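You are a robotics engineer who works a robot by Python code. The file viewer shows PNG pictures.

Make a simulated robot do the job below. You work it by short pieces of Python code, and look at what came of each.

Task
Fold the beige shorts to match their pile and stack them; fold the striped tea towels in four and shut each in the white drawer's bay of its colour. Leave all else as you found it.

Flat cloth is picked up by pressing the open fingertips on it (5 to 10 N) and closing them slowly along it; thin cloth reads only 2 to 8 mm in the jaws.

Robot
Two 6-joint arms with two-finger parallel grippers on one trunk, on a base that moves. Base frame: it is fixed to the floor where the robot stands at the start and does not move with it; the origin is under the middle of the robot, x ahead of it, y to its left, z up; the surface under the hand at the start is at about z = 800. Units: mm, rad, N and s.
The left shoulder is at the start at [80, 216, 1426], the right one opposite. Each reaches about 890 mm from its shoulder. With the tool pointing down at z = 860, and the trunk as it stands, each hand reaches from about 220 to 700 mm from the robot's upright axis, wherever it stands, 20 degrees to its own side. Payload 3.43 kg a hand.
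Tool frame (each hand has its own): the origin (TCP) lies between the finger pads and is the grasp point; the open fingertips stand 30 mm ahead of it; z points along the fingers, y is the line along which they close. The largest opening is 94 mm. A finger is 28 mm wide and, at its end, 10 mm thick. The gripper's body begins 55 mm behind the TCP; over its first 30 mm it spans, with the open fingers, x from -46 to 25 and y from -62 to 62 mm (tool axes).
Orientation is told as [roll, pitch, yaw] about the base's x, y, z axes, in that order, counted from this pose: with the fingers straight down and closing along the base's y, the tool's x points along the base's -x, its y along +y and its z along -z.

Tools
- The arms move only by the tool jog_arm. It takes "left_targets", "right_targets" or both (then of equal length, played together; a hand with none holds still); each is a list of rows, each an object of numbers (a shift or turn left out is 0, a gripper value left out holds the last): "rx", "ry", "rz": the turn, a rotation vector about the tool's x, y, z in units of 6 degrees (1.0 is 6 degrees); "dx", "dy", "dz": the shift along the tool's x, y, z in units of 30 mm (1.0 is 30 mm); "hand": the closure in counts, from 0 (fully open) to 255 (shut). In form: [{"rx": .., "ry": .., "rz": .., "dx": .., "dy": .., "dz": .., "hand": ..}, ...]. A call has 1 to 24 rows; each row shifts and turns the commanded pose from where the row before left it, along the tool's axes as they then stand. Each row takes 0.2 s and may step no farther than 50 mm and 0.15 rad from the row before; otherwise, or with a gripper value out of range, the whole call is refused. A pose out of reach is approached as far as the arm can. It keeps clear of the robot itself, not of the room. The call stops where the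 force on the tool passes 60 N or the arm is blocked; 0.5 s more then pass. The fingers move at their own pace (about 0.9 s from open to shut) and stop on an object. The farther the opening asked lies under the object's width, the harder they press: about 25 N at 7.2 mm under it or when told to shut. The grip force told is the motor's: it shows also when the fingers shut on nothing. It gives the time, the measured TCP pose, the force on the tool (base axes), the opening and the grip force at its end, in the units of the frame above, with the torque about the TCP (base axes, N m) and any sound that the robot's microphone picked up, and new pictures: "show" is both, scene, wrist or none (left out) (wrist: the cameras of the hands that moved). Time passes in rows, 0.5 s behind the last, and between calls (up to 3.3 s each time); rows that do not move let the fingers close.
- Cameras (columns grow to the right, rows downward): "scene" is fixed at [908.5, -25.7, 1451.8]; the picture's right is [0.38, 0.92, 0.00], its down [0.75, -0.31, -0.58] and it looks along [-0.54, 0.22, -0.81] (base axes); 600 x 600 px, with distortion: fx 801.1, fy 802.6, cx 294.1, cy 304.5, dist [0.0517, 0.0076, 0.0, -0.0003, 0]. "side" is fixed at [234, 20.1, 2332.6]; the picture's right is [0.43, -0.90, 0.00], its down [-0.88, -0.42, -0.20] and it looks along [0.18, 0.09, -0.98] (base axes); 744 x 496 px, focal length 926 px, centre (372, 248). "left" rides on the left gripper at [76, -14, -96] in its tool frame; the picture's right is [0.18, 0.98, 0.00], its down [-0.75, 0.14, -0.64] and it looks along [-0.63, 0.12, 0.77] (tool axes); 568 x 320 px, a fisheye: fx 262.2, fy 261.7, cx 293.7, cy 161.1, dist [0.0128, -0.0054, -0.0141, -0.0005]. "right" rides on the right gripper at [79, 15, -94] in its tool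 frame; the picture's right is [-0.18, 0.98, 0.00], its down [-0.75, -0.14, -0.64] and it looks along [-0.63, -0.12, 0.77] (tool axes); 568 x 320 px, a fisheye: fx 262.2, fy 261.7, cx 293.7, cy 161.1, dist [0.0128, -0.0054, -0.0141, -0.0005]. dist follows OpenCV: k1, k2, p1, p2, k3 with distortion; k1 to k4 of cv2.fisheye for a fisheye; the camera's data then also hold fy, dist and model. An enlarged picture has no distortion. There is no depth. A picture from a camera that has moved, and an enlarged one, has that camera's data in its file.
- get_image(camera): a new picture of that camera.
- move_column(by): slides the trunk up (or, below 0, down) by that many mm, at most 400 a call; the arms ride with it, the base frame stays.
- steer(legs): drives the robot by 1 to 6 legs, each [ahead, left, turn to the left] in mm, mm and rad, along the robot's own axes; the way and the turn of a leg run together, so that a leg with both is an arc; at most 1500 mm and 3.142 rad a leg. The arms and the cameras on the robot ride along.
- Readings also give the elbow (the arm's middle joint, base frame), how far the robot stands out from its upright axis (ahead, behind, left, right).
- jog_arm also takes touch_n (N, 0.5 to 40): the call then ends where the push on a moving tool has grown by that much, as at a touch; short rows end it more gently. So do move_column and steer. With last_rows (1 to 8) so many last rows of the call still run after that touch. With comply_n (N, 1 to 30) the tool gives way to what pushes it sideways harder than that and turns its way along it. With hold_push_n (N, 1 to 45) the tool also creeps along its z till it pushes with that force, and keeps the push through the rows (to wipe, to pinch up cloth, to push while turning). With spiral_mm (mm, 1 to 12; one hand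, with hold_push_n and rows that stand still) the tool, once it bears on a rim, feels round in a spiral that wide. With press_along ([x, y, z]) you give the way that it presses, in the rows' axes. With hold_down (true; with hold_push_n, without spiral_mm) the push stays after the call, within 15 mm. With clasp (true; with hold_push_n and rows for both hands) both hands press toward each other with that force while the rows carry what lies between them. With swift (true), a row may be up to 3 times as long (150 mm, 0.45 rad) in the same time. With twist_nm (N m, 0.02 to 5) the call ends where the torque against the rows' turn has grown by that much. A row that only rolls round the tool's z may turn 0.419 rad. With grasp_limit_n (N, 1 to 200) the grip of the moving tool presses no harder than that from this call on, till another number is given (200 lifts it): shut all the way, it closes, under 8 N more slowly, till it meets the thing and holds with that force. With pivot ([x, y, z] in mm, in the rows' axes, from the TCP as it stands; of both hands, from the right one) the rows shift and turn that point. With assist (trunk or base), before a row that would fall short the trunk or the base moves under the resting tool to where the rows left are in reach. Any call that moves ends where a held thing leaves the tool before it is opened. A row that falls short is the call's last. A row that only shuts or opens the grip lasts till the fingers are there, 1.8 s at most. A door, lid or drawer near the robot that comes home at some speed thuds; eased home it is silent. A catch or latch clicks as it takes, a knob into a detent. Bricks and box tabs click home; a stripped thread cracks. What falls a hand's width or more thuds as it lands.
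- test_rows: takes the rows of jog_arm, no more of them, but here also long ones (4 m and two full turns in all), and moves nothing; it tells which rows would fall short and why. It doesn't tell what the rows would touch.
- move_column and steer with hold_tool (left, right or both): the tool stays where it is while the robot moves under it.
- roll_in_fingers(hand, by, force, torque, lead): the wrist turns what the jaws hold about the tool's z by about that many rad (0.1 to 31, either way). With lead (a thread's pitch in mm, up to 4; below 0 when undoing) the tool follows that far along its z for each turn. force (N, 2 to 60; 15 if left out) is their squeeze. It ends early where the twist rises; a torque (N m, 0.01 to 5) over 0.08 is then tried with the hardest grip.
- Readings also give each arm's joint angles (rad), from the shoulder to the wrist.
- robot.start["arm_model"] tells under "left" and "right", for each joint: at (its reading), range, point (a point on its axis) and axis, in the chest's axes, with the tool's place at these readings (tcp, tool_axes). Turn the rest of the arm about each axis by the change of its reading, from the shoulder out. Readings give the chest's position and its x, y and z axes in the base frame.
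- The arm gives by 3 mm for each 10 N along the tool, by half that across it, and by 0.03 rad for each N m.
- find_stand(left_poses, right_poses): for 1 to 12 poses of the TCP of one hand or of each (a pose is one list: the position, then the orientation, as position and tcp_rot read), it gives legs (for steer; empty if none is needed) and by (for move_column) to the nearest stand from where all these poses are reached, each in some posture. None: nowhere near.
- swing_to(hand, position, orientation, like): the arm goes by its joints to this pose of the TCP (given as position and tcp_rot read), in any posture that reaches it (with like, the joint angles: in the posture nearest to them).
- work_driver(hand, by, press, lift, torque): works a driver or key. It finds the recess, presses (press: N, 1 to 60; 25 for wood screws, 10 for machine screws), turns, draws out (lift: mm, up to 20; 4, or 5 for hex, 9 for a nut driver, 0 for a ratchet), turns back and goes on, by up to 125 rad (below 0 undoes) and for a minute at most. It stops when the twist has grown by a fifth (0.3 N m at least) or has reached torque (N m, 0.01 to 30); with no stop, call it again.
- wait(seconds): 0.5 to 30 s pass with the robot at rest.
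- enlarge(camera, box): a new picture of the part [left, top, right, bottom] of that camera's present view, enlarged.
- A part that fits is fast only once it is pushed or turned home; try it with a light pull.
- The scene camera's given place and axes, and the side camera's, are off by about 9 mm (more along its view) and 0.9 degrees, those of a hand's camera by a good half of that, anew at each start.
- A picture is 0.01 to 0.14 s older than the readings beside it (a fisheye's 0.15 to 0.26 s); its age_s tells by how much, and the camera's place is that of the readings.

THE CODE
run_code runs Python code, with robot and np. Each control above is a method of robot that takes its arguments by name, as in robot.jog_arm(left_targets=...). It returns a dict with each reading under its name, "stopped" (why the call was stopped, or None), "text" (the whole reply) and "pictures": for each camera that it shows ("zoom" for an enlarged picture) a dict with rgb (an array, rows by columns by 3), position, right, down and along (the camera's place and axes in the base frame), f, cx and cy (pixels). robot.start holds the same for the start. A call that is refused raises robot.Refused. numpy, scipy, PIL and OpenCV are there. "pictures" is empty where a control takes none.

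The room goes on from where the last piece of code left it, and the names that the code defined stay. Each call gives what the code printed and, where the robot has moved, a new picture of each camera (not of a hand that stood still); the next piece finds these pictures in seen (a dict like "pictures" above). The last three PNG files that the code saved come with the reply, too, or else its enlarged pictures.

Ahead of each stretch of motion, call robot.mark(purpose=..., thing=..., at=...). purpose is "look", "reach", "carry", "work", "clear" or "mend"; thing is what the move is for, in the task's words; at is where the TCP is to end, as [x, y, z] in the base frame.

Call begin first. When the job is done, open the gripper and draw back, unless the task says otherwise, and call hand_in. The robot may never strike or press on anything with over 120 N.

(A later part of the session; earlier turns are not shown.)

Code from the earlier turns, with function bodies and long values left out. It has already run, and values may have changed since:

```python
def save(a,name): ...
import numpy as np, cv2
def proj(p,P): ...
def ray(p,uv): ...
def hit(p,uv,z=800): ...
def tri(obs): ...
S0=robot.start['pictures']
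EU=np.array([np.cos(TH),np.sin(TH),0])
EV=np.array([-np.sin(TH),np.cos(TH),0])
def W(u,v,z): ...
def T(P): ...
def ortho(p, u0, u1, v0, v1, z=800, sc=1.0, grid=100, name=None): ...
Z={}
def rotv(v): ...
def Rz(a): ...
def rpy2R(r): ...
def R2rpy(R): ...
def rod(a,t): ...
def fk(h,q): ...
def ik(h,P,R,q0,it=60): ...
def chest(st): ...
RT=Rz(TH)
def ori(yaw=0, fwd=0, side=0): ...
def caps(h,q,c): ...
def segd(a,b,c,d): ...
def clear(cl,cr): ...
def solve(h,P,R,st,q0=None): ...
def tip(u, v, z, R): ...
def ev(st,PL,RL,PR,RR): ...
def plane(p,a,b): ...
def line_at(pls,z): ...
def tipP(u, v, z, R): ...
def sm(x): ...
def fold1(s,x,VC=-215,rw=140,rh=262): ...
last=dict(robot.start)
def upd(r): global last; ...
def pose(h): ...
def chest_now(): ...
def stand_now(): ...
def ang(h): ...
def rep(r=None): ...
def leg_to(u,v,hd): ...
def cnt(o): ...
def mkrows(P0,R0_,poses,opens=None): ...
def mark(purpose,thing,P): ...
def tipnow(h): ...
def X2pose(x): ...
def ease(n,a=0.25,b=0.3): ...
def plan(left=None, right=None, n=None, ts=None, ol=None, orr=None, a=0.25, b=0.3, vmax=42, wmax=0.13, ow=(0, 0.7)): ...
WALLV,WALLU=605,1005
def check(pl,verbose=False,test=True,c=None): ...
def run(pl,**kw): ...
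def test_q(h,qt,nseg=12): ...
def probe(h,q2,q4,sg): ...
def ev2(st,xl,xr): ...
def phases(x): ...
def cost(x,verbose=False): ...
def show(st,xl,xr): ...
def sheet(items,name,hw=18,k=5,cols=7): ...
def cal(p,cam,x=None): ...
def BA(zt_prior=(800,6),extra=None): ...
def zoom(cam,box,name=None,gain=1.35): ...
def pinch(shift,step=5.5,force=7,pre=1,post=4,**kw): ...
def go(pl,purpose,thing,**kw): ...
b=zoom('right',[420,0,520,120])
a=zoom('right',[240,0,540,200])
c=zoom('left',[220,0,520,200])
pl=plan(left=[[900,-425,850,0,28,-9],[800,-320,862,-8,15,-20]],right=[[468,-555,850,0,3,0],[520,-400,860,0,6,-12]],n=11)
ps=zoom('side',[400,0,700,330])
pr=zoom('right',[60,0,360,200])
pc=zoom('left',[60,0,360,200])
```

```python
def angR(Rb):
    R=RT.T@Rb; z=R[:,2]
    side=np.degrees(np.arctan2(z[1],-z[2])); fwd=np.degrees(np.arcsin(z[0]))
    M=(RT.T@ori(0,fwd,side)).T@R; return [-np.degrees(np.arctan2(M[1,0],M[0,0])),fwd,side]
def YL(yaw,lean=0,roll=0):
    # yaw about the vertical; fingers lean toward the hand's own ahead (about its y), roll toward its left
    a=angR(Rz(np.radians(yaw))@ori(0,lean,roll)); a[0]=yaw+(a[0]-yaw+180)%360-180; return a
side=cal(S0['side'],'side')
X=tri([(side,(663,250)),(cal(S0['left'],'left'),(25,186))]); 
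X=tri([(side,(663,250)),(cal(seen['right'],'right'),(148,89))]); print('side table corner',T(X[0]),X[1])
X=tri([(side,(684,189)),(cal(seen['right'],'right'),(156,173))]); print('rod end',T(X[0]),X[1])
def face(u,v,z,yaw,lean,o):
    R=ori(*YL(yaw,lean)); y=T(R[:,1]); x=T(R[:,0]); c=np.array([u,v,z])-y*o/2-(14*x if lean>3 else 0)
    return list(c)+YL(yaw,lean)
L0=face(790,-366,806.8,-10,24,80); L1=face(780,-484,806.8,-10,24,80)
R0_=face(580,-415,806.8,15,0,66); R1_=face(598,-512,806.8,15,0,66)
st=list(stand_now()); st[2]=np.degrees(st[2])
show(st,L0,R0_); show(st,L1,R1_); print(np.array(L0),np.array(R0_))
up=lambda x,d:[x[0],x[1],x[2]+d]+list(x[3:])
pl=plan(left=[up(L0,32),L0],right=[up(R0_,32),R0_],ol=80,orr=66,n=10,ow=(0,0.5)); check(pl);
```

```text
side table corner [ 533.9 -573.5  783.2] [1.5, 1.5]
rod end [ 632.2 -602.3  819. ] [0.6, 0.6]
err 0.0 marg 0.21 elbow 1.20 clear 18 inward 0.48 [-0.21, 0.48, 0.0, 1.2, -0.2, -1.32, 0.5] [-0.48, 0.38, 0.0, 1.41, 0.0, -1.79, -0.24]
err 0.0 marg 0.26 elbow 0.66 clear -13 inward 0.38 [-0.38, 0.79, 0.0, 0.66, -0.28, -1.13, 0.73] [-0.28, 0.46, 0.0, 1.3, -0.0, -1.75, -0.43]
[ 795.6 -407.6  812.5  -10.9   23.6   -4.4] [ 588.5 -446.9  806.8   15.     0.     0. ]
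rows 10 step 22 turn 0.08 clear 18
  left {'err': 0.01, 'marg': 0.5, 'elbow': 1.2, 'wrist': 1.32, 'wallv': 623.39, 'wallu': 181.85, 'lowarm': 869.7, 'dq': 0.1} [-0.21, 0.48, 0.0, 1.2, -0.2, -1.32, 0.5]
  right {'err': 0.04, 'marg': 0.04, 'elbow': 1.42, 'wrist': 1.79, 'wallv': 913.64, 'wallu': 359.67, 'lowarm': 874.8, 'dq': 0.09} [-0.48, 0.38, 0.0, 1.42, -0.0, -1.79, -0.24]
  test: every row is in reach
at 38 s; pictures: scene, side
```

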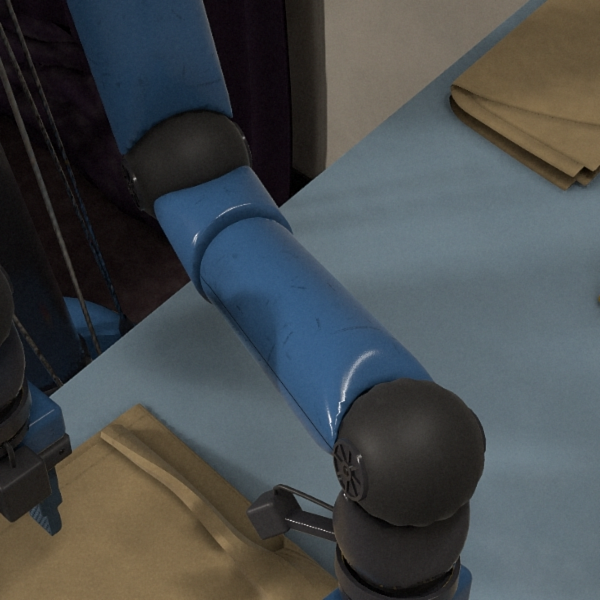

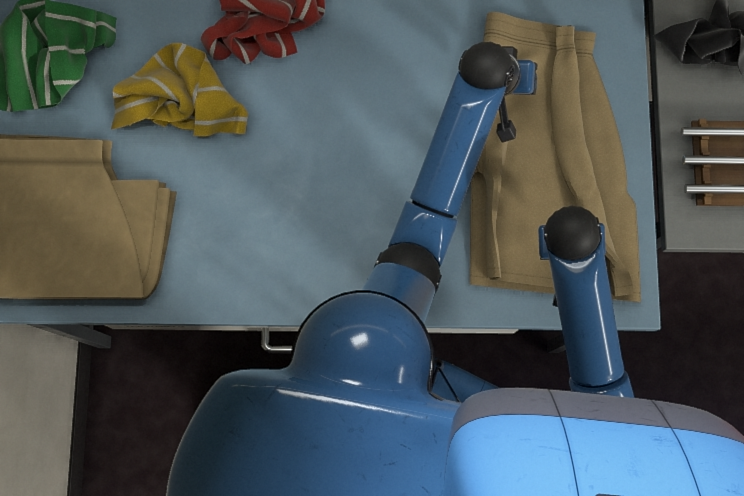

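```python
L0=face(803,-366,806.8,-10,24,80); L1=face(797,-478,806.8,-10,25,80)
R0_=face(548,-425,806.8,15,0,66); R1_=face(552,-512,806.8,15,0,66)
show(st,L0,R0_); show(st,L1,R1_)
pl=plan(left=[up(L0,32),L0],right=[up(R0_,32),R0_],ol=80,orr=66,n=10,ow=(0,0.5)); r=go(pl,'mend','beige shorts')
pr=zoom('right',[180,0,420,180]); pc=zoom('left',[180,0,420,180])
save(np.clip(np.hstack([pc['rgb']*1.5,pr['rgb']*1.5]),0,255),'z1.png')
print(np.array(L0),np.array(R0_))
```

```text
err 0.0 marg 0.17 elbow 1.15 clear 64 inward 0.46 [-0.2, 0.52, 0.0, 1.15, -0.19, -1.29, 0.49] [-0.46, 0.29, 0.0, 1.55, 0.0, -1.84, -0.26]
err 0.0 marg 0.18 elbow 0.60 clear 47 inward 0.35 [-0.35, 0.82, 0.0, 0.6, -0.29, -1.08, 0.72] [-0.27, 0.32, 0.0, 1.5, -0.0, -1.82, -0.45]
rows 10 step 22 turn 0.08 clear 64
  left {'err': 0.01, 'marg': 0.5, 'elbow': 1.15, 'wrist': 1.29, 'wallv': 623.39, 'wallu': 174.36, 'lowarm': 869.7, 'dq': 0.1} [-0.2, 0.52, 0.0, 1.15, -0.19, -1.29, 0.49]
  right {'err': 0.04, 'marg': 0.04, 'elbow': 1.55, 'wrist': 1.84, 'wallv': 914.49, 'wallu': 391.67, 'lowarm': 874.8, 'dq': 0.09} [-0.46, 0.29, 0.0, 1.55, -0.0, -1.84, -0.26]
stopped: None
t 40.5 stand u 125 v -229 hd -25.9 H 1330
left tip [ 808.4 -407.3  812.7] ang [-11.1  23.5  -4.6] F [-0.3  2.4  0. ] open 80.4 grip 0.0 q [-0.194, 0.518, 0.0, 1.15, -0.188, -1.297, 0.485]
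right tip [ 556.1 -457.3  807. ] ang [14.9  0.1  0. ] F [-0.8 -1.8  0.8] open 66.0 grip 0.0 q [-0.454, 0.284, 0.0, 1.557, 0.0, -1.84, -0.257]
[ 808.6 -407.6  812.5  -10.9   23.6   -4.4] [ 556.5 -456.9  806.8   15.     0.     0. ]
at 41 s; pictures: scene, right, left, side, z1.png
```

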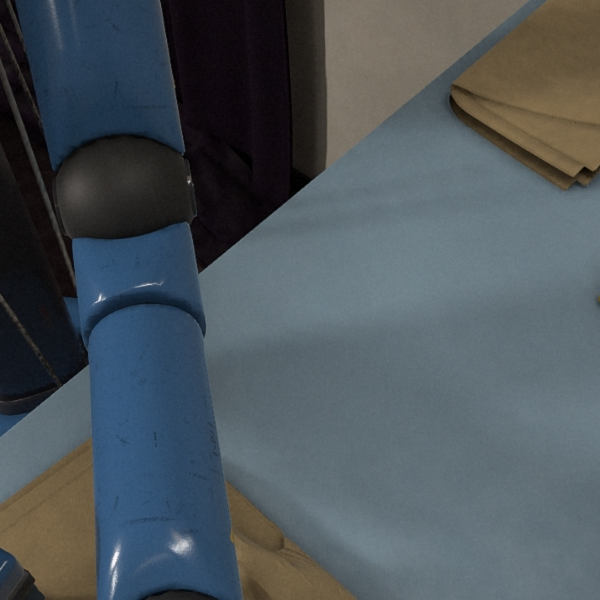

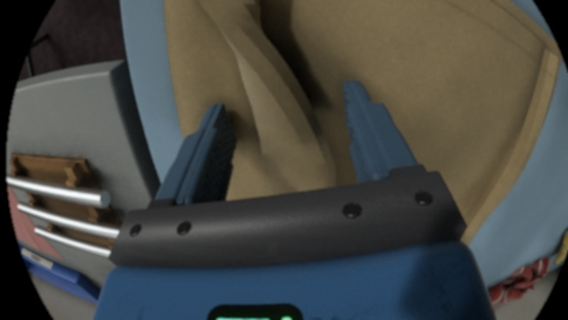

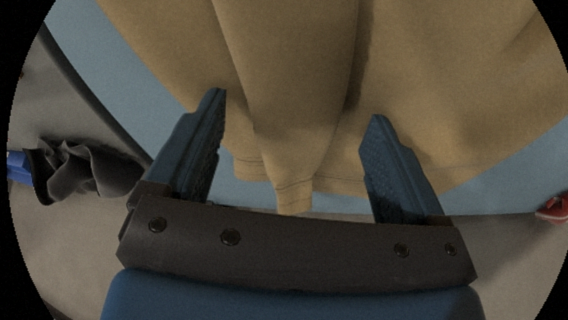

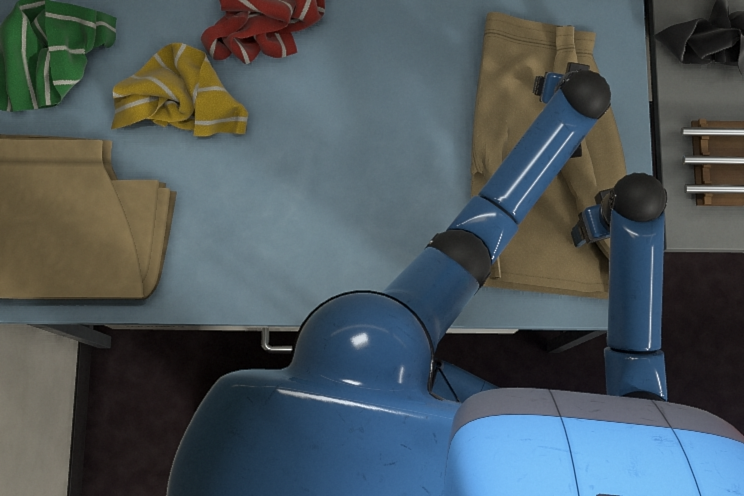

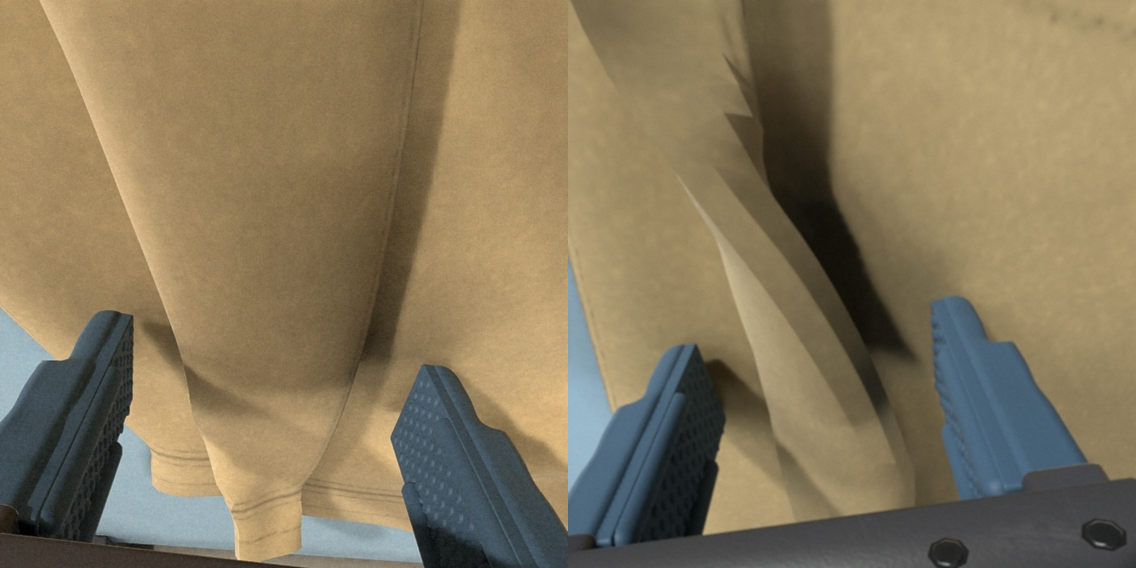

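```python
pl=plan(left=[L1],right=[R1_],n=10); r=go(pl,'mend','beige shorts')
ps=zoom('side',[400,0,700,330]); ortho(ps,400,980,-580,-150,z=805,sc=1.6,grid=50,name='o1.png')
pr=zoom('right',[200,0,520,220]); pc=zoom('left',[200,0,520,220])
save(np.clip(np.hstack([pc['rgb']*1.5,pr['rgb']*1.5]),0,255),'z1.png')
```

```text
rows 10 step 14 turn 0.00 clear 47
  left {'err': 0.03, 'marg': 0.57, 'elbow': 0.6, 'wrist': 1.08, 'wallv': 623.27, 'wallu': 174.8, 'lowarm': 867.76, 'dq': 0.09} [-0.35, 0.82, 0.0, 0.6, -0.29, -1.08, 0.72]
  right {'err': 0.01, 'marg': 0.17, 'elbow': 1.5, 'wrist': 1.82, 'wallv': 989.75, 'wallu': 387.68, 'lowarm': 874.8, 'dq': 0.02} [-0.27, 0.32, 0.0, 1.5, -0.0, -1.82, -0.45]
stopped: None
t 43.0 stand u 125 v -229 hd -25.9 H 1330
left tip [ 802.7 -519.9  812.7] ang [-11.2  24.5  -4.8] F [ 0.1  2.1 -0.6] open 80.4 grip 0.0 q [-0.354, 0.82, 0.0, 0.602, -0.283, -1.079, 0.719]
right tip [ 560.9 -544.2  806.9] ang [14.9  0.1  0. ] F [-1.  -0.2  1.5] open 66.2 grip 0.1 q [-0.265, 0.321, 0.0, 1.504, 0.002, -1.824, -0.445]
at 43 s; pictures: scene, right, left, side, o1.png, z1.png
```

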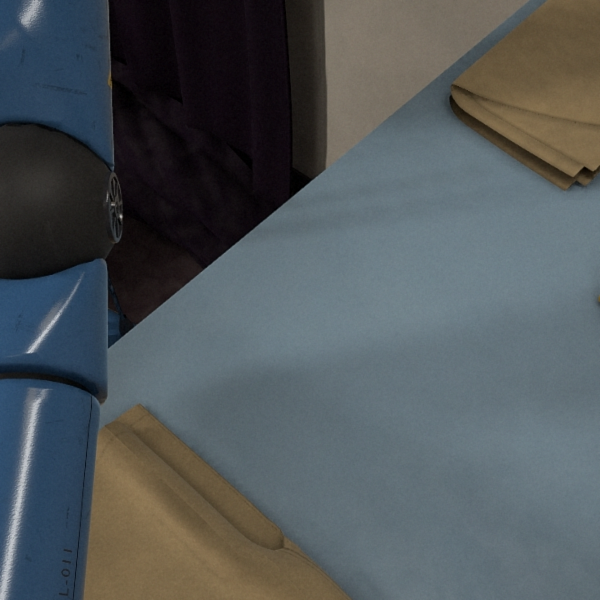

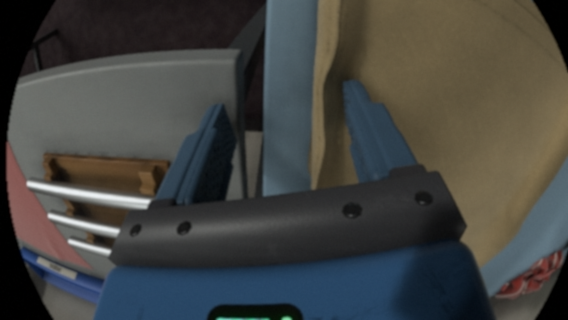

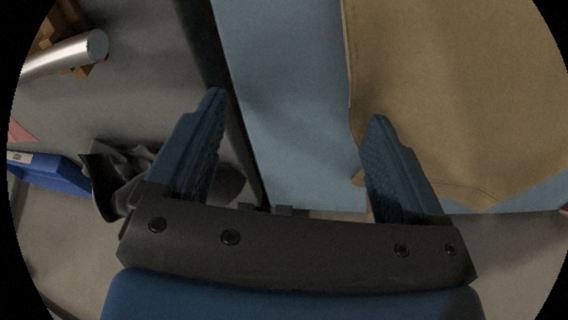

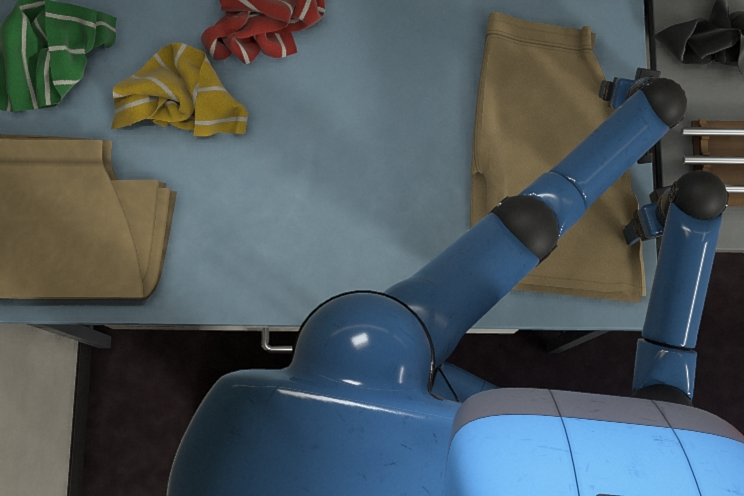

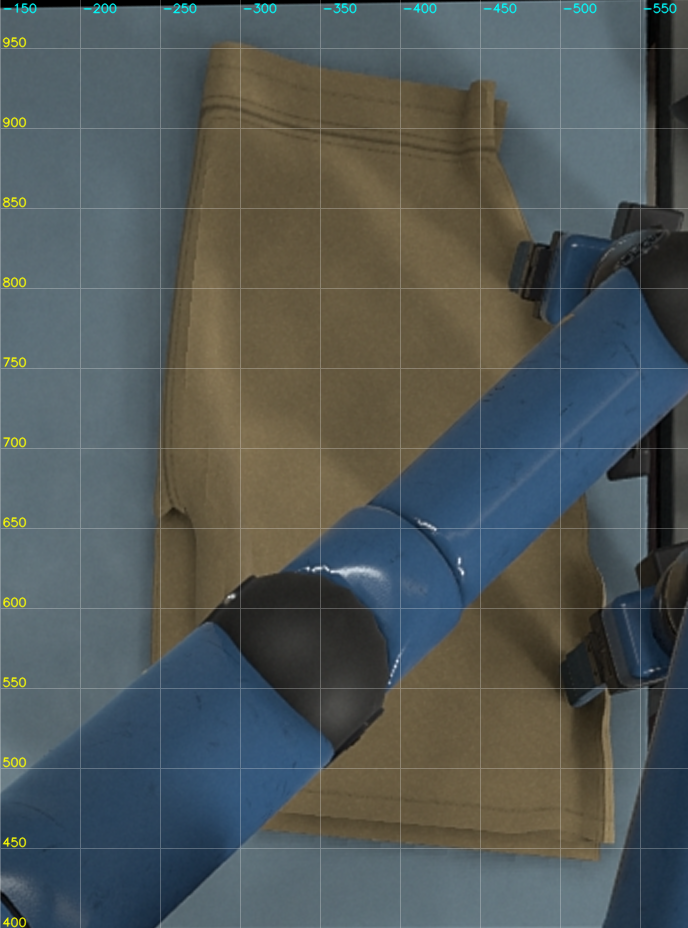

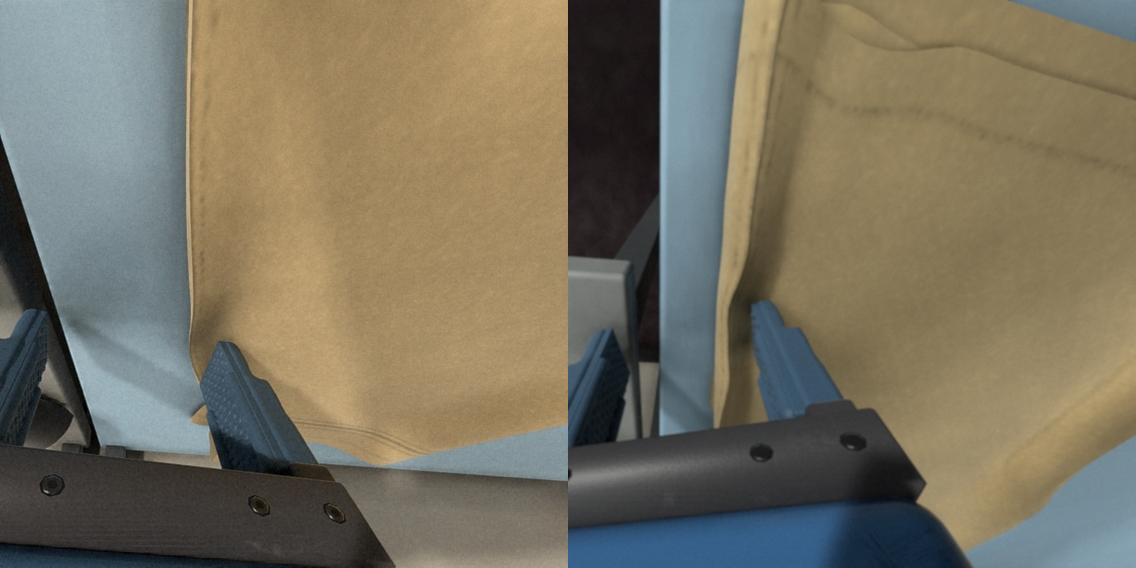

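```python
pp=zoom('side',[0,100,220,340])
a=ortho(pp,390,760,220,640,z=818,sc=1.5,grid=50)
b=ortho(cal(Z['l2'],'left'),390,760,220,640,z=818,sc=1.5,grid=50)
save(np.clip(np.hstack([a,b])*1.35,0,255),'o1.png')
l2=cal(Z['l2'],'left'); Lb=cal(Z['b'],'left')
X=tri([(l2,(448,298)),(Lb,(533,412))]); print('pile waist centre corner',T(X[0]),X[1])
X=tri([(l2,(357,292)),(Lb,(349,444)),(side,(107,141))]); print('pile waist outer corner',T(X[0]),X[1])
X=tri([(cal(S0['scene'],'scene'),(451,87)),(Lb,(393,111)),(side,(143,299))]); print('pile fold outer corner',T(X[0]),X[1])
for uv in [(448,298),(500,256),(567,203)]: print(T(hit(l2,uv,818)))
print('wall/table',[T(hit(l2,uv,800)) for uv in [(440,303),(412,328)]])
```

```text
pile waist centre corner [676.1 502.6 852.5] [0.5, 0.5]
pile waist outer corner [697.4 371.5 827.6] [7.8, 1.4, 6.5]
pile fold outer corner [437.8 294.4 814.1] [1.5, 2.9, 1.9]
[709.4 566.1 818. ]
[620.4 567.6 818. ]
[552.7 570.3 818. ]
wall/table [array([742.3, 594.9, 800. ]), array([840.7, 600.3, 800. ])]
at 43 s; pictures: o1.png
```

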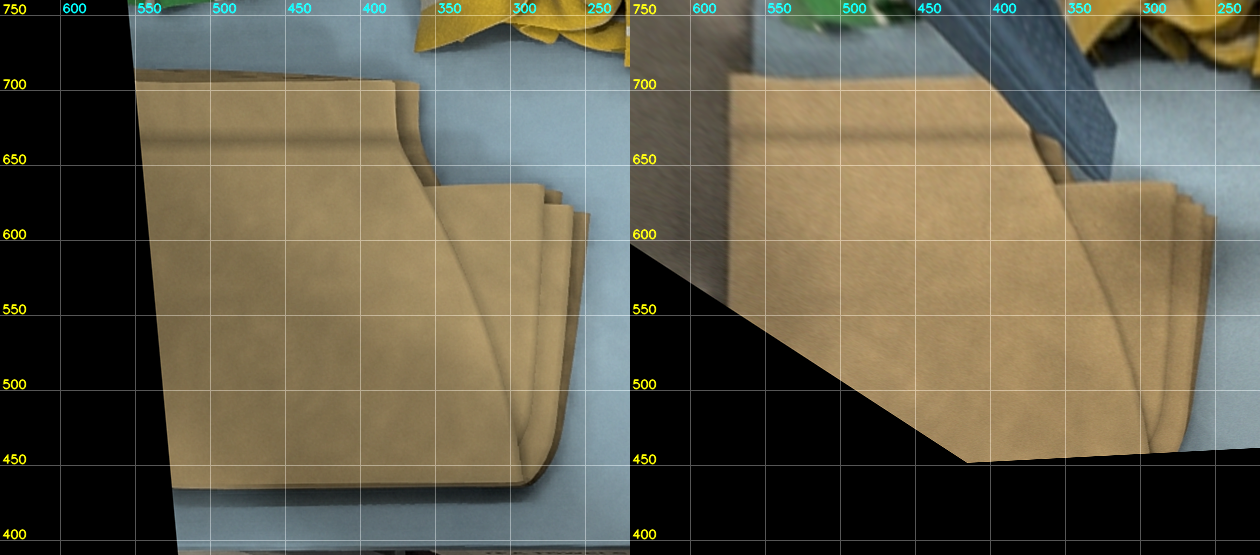

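```python
for stp in [(-40,190,12,1400),(0,200,15,1400),(0,200,15,1480),(-30,200,15,1480)]:
    print(stp)
    show(stp,[700,527,1062,90,45,0],[700,340,1062,90,45,0])
    show(stp,[470,527,836,90,55,0],[470,340,836,90,55,0])
    show(stp,[430,527,865,90,55,0],[430,340,865,90,55,0])
GL=[663,-292,835,83.3,0,0]; GR=[641,-478,835,83.3,0,0]
pl=plan(left=[[798,-505,850,0,20,-4],[730,-360,862,45,8,0],GL],right=[[562,-540,842,22,0,0],[590,-510,850,55,0,0],GR],ol=72,orr=72,ow=(0.2,0.8))
check(pl);
```

```text
(-40, 190, 12, 1400)
err 0.0 marg 0.70 elbow 1.26 clear 35 inward 0.44 [-0.01, 0.64, 0.0, 1.35, 0.15, -1.22, 1.38] [-0.44, 0.69, 0.0, 1.26, -0.46, -1.31, -0.95]
err 0.0 marg 0.93 elbow 1.32 clear 35 inward 0.85 [0.16, -0.12, 0.0, 1.61, 0.53, -0.62, 0.91] [-0.85, 0.13, 0.0, 1.32, -0.94, -1.08, -0.21]
err 0.0 marg 0.76 elbow 1.49 clear 35 inward 0.94 [0.21, -0.24, 0.0, 1.8, 0.53, -0.72, 0.9] [-0.94, 0.06, 0.0, 1.49, -0.92, -1.22, -0.24]
(0, 200, 15, 1400)
err 0.0 marg 0.58 elbow 1.50 clear 35 inward 0.42 [-0.07, 0.56, 0.0, 1.5, 0.14, -1.28, 1.4] [-0.42, 0.55, 0.0, 1.52, -0.47, -1.42, -0.97]
err 0.0 marg 0.83 elbow 1.45 clear 35 inward 0.89 [0.1, -0.21, 0.0, 1.68, 0.53, -0.62, 0.91] [-0.89, 0.02, 0.0, 1.45, -0.95, -1.17, -0.16]
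err 0.0 marg 0.69 elbow 1.60 clear 35 inward 1.00 [0.16, -0.32, 0.0, 1.87, 0.55, -0.71, 0.88] [-1.0, -0.03, 0.0, 1.6, -0.94, -1.32, -0.18]
(0, 200, 15, 1480)
err 0.0 marg 0.78 elbow 1.34 clear 35 inward 0.42 [-0.07, 0.5, 0.0, 1.34, 0.15, -1.07, 1.36] [-0.42, 0.49, 0.0, 1.36, -0.49, -1.23, -0.87]
err 0.0 marg 0.97 elbow 1.07 clear 35 inward 0.89 [0.1, -0.13, 0.0, 1.35, 0.82, -0.41, 0.57] [-0.89, 0.11, 0.0, 1.07, -1.07, -1.02, 0.11]
err 0.0 marg 0.84 elbow 1.28 clear 35 inward 1.00 [0.16, -0.26, 0.0, 1.56, 0.77, -0.51, 0.62] [-1.0, 0.03, 0.0, 1.28, -1.01, -1.17, 0.05]
(-30, 200, 15, 1480)
err 0.0 marg 0.84 elbow 1.18 clear 35 inward 0.39 [-0.08, 0.59, 0.0, 1.18, 0.15, -1.0, 1.36] [-0.39, 0.56, 0.0, 1.24, -0.48, -1.17, -0.88]
err 0.0 marg 0.98 elbow 1.02 clear 35 inward 0.82 [0.07, -0.05, 0.0, 1.27, 0.78, -0.39, 0.63] [-0.82, 0.16, 0.0, 1.02, -1.09, -0.96, 0.08]
err 0.0 marg 0.91 elbow 1.24 clear 35 inward 0.92 [0.12, -0.19, 0.0, 1.5, 0.7, -0.49, 0.7] [-0.92, 0.06, 0.0, 1.24, -1.02, -1.1, 0.01]
rows 17 step 28 turn 0.13 clear 35
  left {'err': 0.01, 'marg': 0.06, 'elbow': 0.63, 'wrist': 1.11, 'wallv': 623.16, 'wallu': 180.68, 'lowarm': 874.2, 'dq': 0.12} [-0.09, 0.25, 0.0, 1.7, -0.0, -1.95, 1.99]
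  right {'err': 0.04, 'marg': 0.07, 'elbow': 1.23, 'wrist': 1.78, 'wallv': 1011.13, 'wallu': 288.32, 'lowarm': 879.64, 'dq': 0.08} [-0.42, 0.55, 0.0, 1.23, 0.0, -1.78, -1.49]
  test: every row is in reach
at 43 s; pictures: scene, side
```

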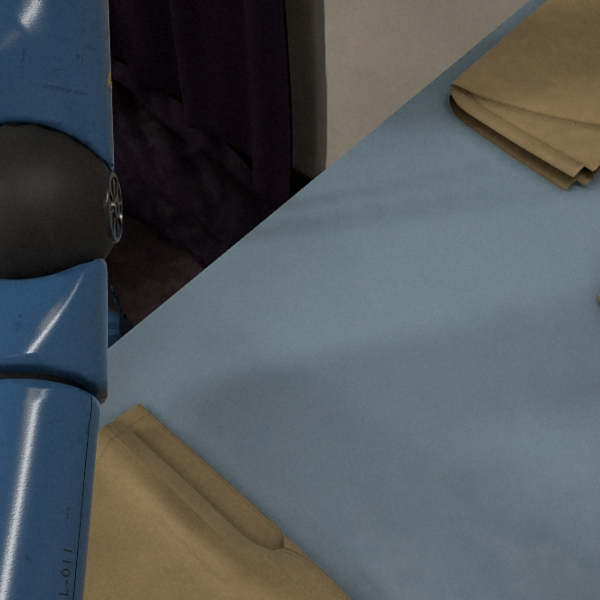

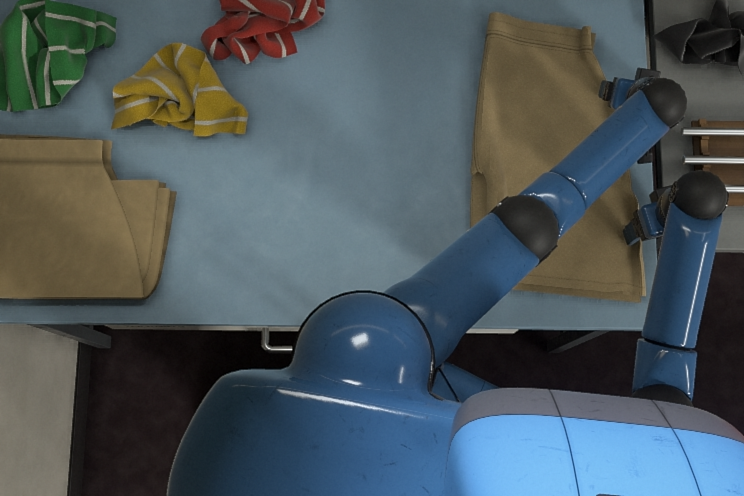

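```python
r=go(pl,'reach','beige shorts')
ps=zoom('side',[400,0,700,330]); ortho(ps,400,980,-580,-150,z=805,sc=1.6,grid=50,name='o1.png')
pr=zoom('right',[150,0,450,200]); pc=zoom('left',[150,0,450,200])
a=ortho(pc,580,760,-380,-200,z=805,sc=3,grid=20); b=ortho(pr,560,740,-560,-380,z=805,sc=3,grid=20)
save(np.clip(np.hstack([a,b])*1.4,0,255),'z1.png')
```

```text
rows 17 step 28 turn 0.13 clear 35
  left {'err': 0.01, 'marg': 0.06, 'elbow': 0.63, 'wrist': 1.11, 'wallv': 623.16, 'wallu': 180.68, 'lowarm': 874.2, 'dq': 0.12} [-0.09, 0.25, 0.0, 1.7, -0.0, -1.95, 1.99]
  right {'err': 0.04, 'marg': 0.07, 'elbow': 1.23, 'wrist': 1.78, 'wallv': 1011.13, 'wallu': 288.32, 'lowarm': 879.64, 'dq': 0.08} [-0.42, 0.55, 0.0, 1.23, 0.0, -1.78, -1.49]
stopped: None
t 47.0 stand u 125 v -229 hd -25.9 H 1330
left tip [ 661.7 -292.9  835.3] ang [83.6  0.3  0.1] F [-0.   1.3  0.8] open 71.5 grip 0.0 q [-0.091, 0.243, 0.0, 1.707, -0.003, -1.946, 2.0]
right tip [ 640.6 -476.7  834.8] ang [83.2 -0.2 -0.1] F [-0.4 -2.   0.6] open 72.0 grip 0.1 q [-0.417, 0.55, 0.0, 1.229, 0.0, -1.782, -1.485]
at 47 s; pictures: scene, right, left, side, o1.png, z1.png
```

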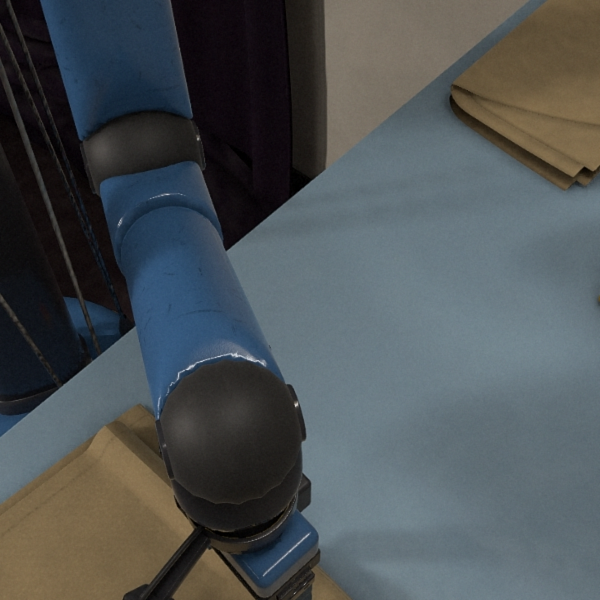

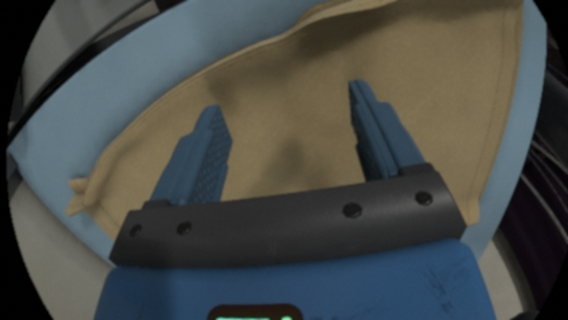

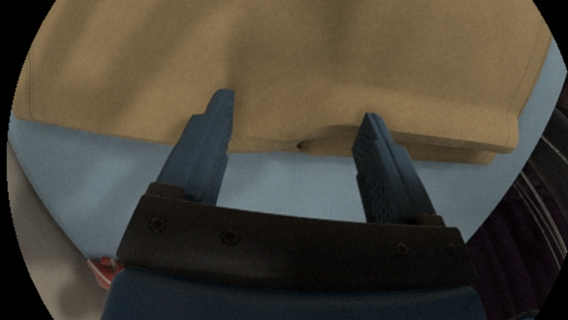

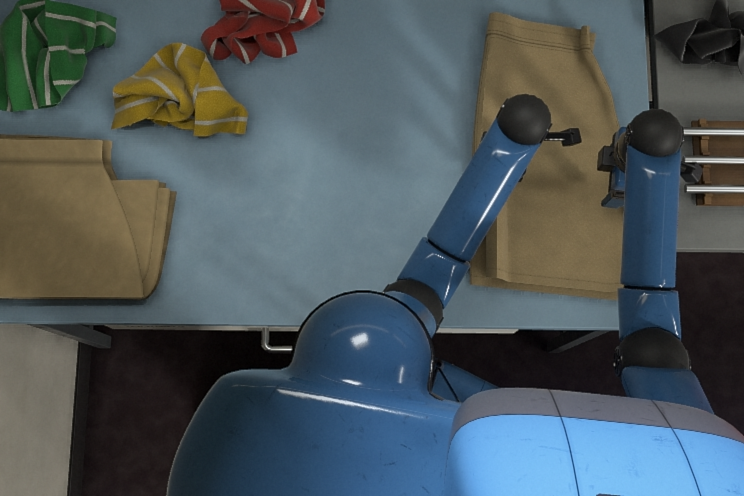

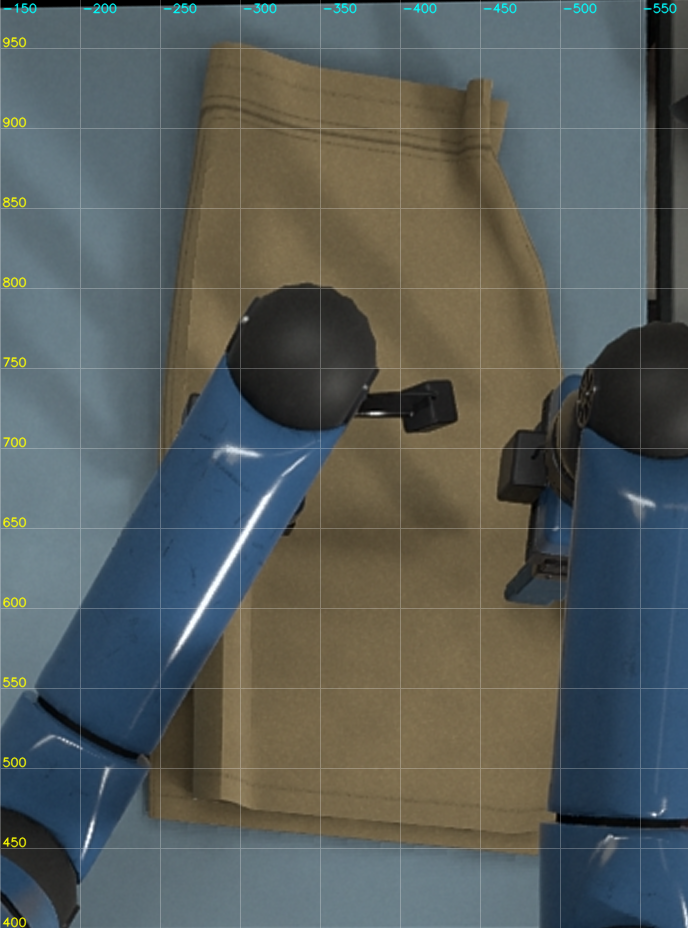

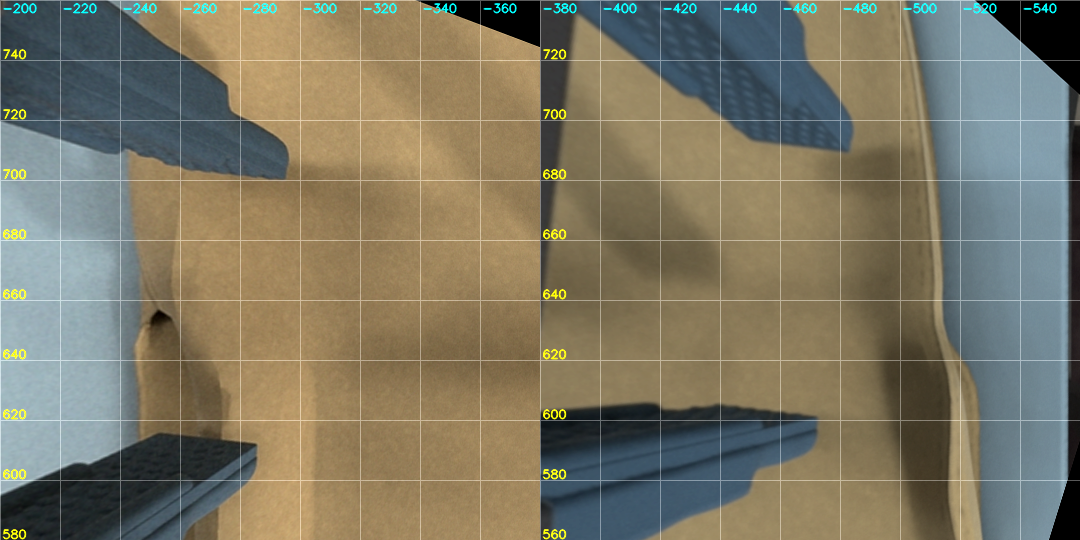

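```python
pl=plan(left=[[663,-297,809,83.3,0,0]],right=[[642,-480,809,83.3,0,0]],n=3); r=go(pl,'reach','beige shorts')
r=pinch({'left':[0,0],'right':[0,0]},force=8,pre=2,post=2); rep(r)
r=upd(robot.jog_arm(left_targets=[{'hand':255}],right_targets=[{'hand':255}])); rep(r)
pr=zoom('right',[170,0,420,200]); pc=zoom('left',[170,0,420,200])
save(np.clip(np.hstack([pc['rgb']*1.5,pr['rgb']*1.6]),0,255),'z1.png')
```

```text
rows 3 step 11 turn 0.00 clear 32
  left {'err': 0.0, 'marg': 0.09, 'elbow': 1.63, 'wrist': 1.87, 'wallv': 623.2, 'wallu': 266.31, 'lowarm': 877.0, 'dq': 0.03} [-0.09, 0.24, 0.0, 1.63, -0.0, -1.87, 2.0]
  right {'err': 0.0, 'marg': 0.25, 'elbow': 1.15, 'wrist': 1.7, 'wallv': 1011.17, 'wallu': 287.31, 'lowarm': 877.0, 'dq': 0.03} [-0.41, 0.55, 0.0, 1.15, -0.0, -1.7, -1.49]
stopped: None
t 48.1 stand u 125 v -230 hd -25.9 H 1330
left tip [ 663.  -296.8  809.2] ang [83.3 -0.5  0.3] F [-0.8  2.   0.8] open 71.5 grip 0.1 q [-0.094, 0.243, 0.0, 1.623, 0.0, -1.874, 1.998]
right tip [ 642.3 -480.8  809. ] ang [83.7 -0.2  0. ] F [ 0.1  0.7 -1.2] open 72.0 grip 0.1 q [-0.41, 0.552, 0.0, 1.145, 0.0, -1.7, -1.501]
stopped: None
t 53.1 stand u 123 v -229 hd -25.9 H 1330
left tip [ 663.2 -297.2  806.6] ang [83.   0.3 -0.1] F [2.6 0.9 8. ] open 8.6 grip 24.8 q [-0.094, 0.237, 0.0, 1.621, 0.0, -1.855, 1.997]
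right tip [ 643.9 -480.2  805.9] ang [83.7  0.2  0.1] F [-1.  -1.2  9.4] open 12.7 grip 23.3 q [-0.41, 0.555, 0.0, 1.129, 0.002, -1.681, -1.501]
stopped: None
t 53.4 stand u 123 v -229 hd -25.9 H 1330
left tip [ 663.2 -297.2  806.7] ang [83.   0.3 -0.1] F [2.3 1.1 7.9] open 8.6 grip 25.0 q [-0.094, 0.237, 0.0, 1.621, 0.0, -1.855, 1.997]
right tip [ 643.8 -480.1  805.9] ang [83.7  0.2  0.1] F [-0.9 -1.1  9.4] open 12.7 grip 23.5 q [-0.41, 0.555, 0.0, 1.129, 0.002, -1.681, -1.501]
at 53 s; pictures: scene, right, left, side, z1.png
```

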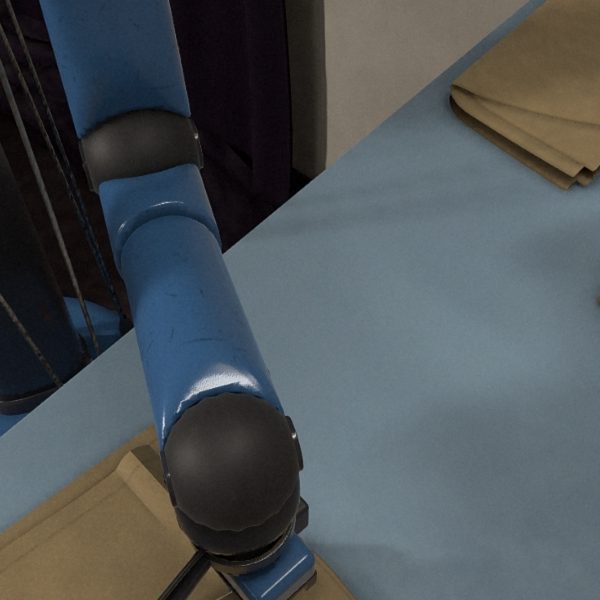

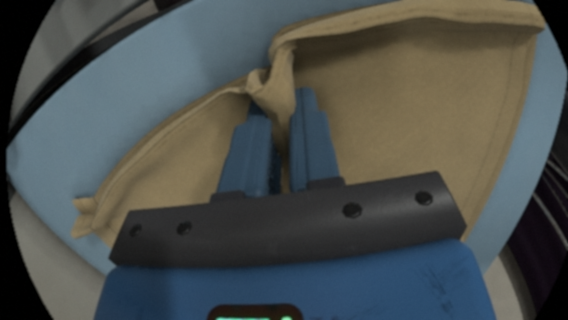

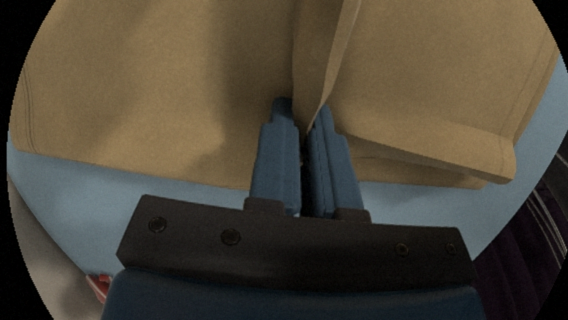

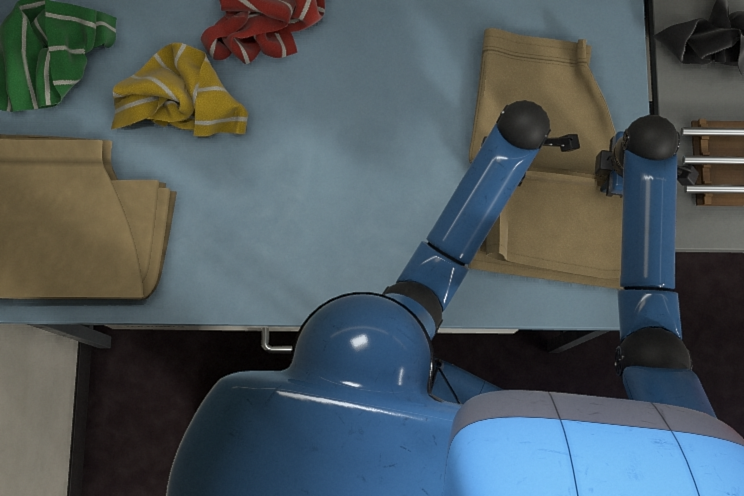

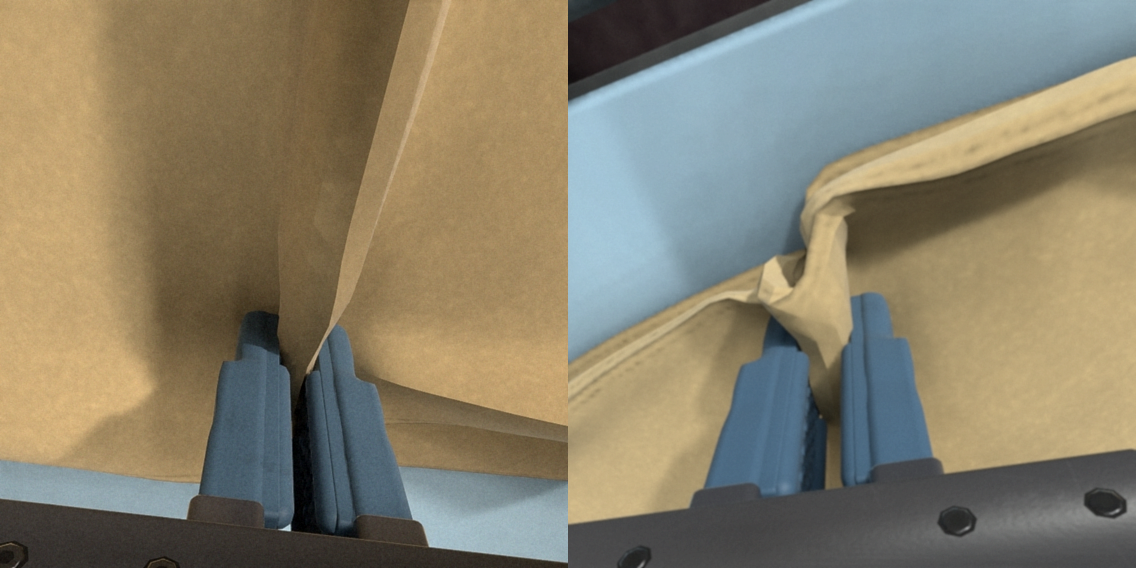

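```python
mark('carry','beige shorts',pose('right')[0]+np.array([0,0,130]))
r=upd(robot.move_column(by=130)); rep(r)
pr=zoom('right',[120,0,470,200]); pc=zoom('left',[120,0,470,200])
save(np.clip(np.hstack([pc['rgb']*1.5,pr['rgb']*1.6]),0,255),'z1.png')
```

```text
stopped: None
t 55.5 stand u 125 v -229 hd -25.9 H 1460
left tip [ 663.  -296.7  932.1] ang [83.  -0.1  0.1] F [ 0.  -0.9 -0.9] open 8.6 grip 24.8 q [-0.094, 0.236, 0.0, 1.611, 0.0, -1.85, 1.995]
right tip [ 643.  -480.3  929.7] ang [83.7  0.2  0.1] F [-0.8 -1.3 -1.2] open 11.8 grip 21.3 q [-0.41, 0.548, 0.0, 1.122, 0.002, -1.667, -1.501]
at 56 s; pictures: scene, right, left, side, z1.png
```

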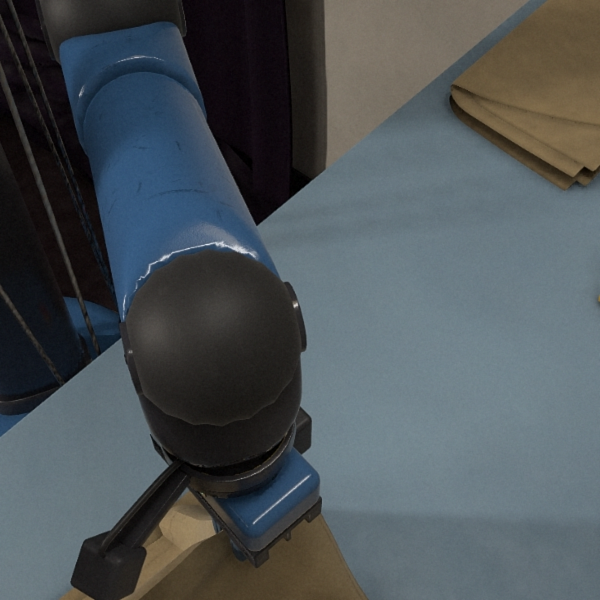

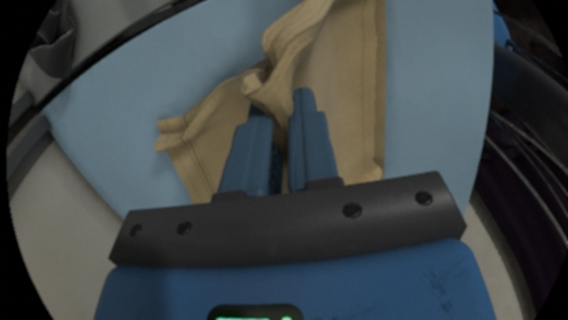

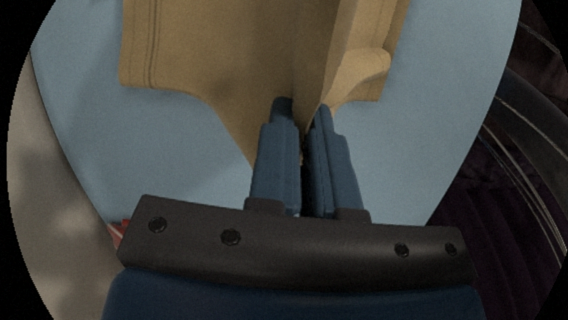

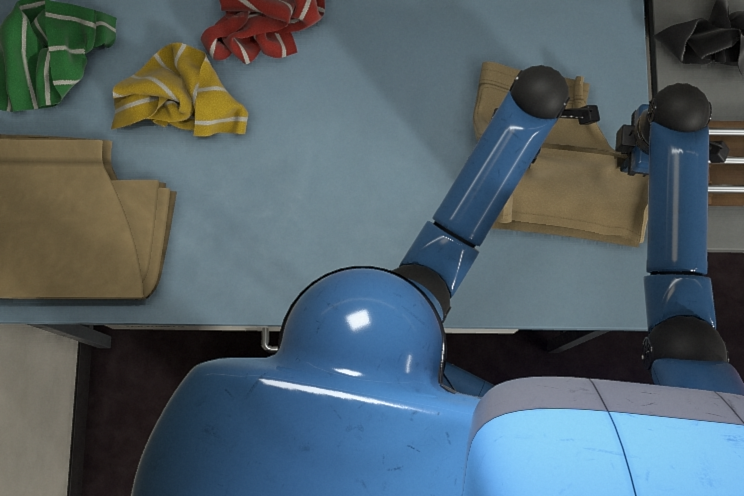

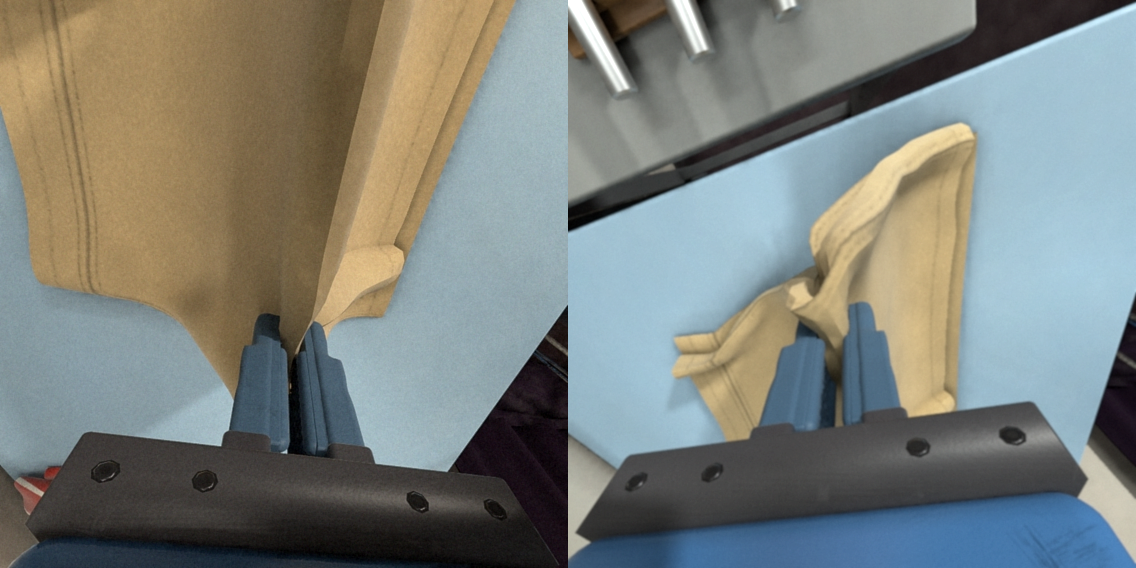

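```python
def pair(u,v,z,yaw,lean,d,off=90):
    # two hands d apart across the heading yaw, tools turned by off, leaning toward the heading
    e=np.array([-np.sin(np.radians(yaw)),np.cos(np.radians(yaw))])*d/2
    a=angR(Rz(np.radians(yaw))@ori(off,lean,0)); a[0]=yaw+off+(a[0]-yaw-off+180)%360-180
    return [u+e[0],v+e[1],z]+a,[u-e[0],v-e[1],z]+a
D=185.5
w1=pair(650,-388,1020,-7,10,D); w2=pair(625,-395,1088,-16,28,D)
pl=plan(left=[w1[0],w2[0]],right=[w1[1],w2[1]],n=10); r=go(pl,'carry','beige shorts')
def ride(u,v,hd,k=6):
    lg=leg_to(u,v,hd); s=stand_now(); cn=chest_now()
    for f in np.linspace(0,1,k+1)[1:]:
        th=lg[2]*f; V=np.array([[np.sin(th),-(1-np.cos(th))],[1-np.cos(th),np.sin(th)]])/th if abs(th)>1e-4 else np.eye(2)
        d=Rz(s[2])[:2,:2]@V@np.array(lg[:2])*f; c=chest((s[0]+d[0],s[1]+d[1],s[2]+th,s[3]))
        out=[]
        for h in ('left','right'):
            P,R=pose(h); cp=caps(h,np.array(last[h+'_joint angles']),c)
            out+=[T(c[0]+c[1]@cn[1].T@(P+30*R[:,2]-cn[0])).round(0),round(min(WALLV-max(a@EV,b@EV)-r for a,b,r in cp)),round(min(WALLU-max(a@EU,b@EU)-r for a,b,r in cp))]
        print(np.round([s[0]+d[0],s[1]+d[1],np.degrees(s[2]+th)]),*out)
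    return lg
lg=ride(-20,200,15)
```

```text
rows 10 step 27 turn 0.08 clear 33
  left {'err': 0.0, 'marg': 0.02, 'elbow': 1.64, 'wrist': 1.87, 'wallv': 623.26, 'wallu': 267.53, 'lowarm': 1008.66, 'dq': 0.09} [-0.23, 0.1, 0.0, 2.24, -0.19, -1.87, 1.87]
  right {'err': 0.01, 'marg': 0.16, 'elbow': 1.17, 'wrist': 1.69, 'wallv': 1009.8, 'wallu': 288.15, 'lowarm': 1006.4, 'dq': 0.12} [-0.46, 0.25, 0.0, 2.03, -0.14, -1.8, -1.34]
stopped: None
t 58.0 stand u 125 v -229 hd -25.9 H 1460
left tip [ 650.9 -306.  1088.9] ang [72.4 26.8 -8.2] F [-1.   1.1 -2.3] open 8.4 grip 24.8 q [-0.229, 0.098, 0.0, 2.239, -0.194, -1.878, 1.874]
right tip [ 599.  -484.  1089.4] ang [71.9 26.6 -8.4] F [-1.5  1.6 -1.9] open 10.1 grip 16.8 q [-0.466, 0.253, 0.0, 2.028, -0.143, -1.812, -1.342]
[ 123. -152.  -19.] [ 654. -166. 1089.] 528 329 [ 624. -349. 1090.] 891 359
[111. -76. -12.] [ 641.  -26. 1089.] 435 344 [ 632. -212. 1090.] 765 352
[91. -2. -5.] [ 611.  110. 1089.] 348 374 [ 625.  -74. 1090.] 633 360
[62. 70.  1.] [ 565.  243. 1089.] 266 419 [ 600.   61. 1090.] 500 384
[ 25. 137.   8.] [ 504.  369. 1089.] 191 480 [ 560.  192. 1090.] 371 424
[-20. 200.  15.] [ 428.  487. 1089.] 80 556 [ 505.  318. 1090.] 248 479
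at 58 s; pictures: scene, right, left, side
```

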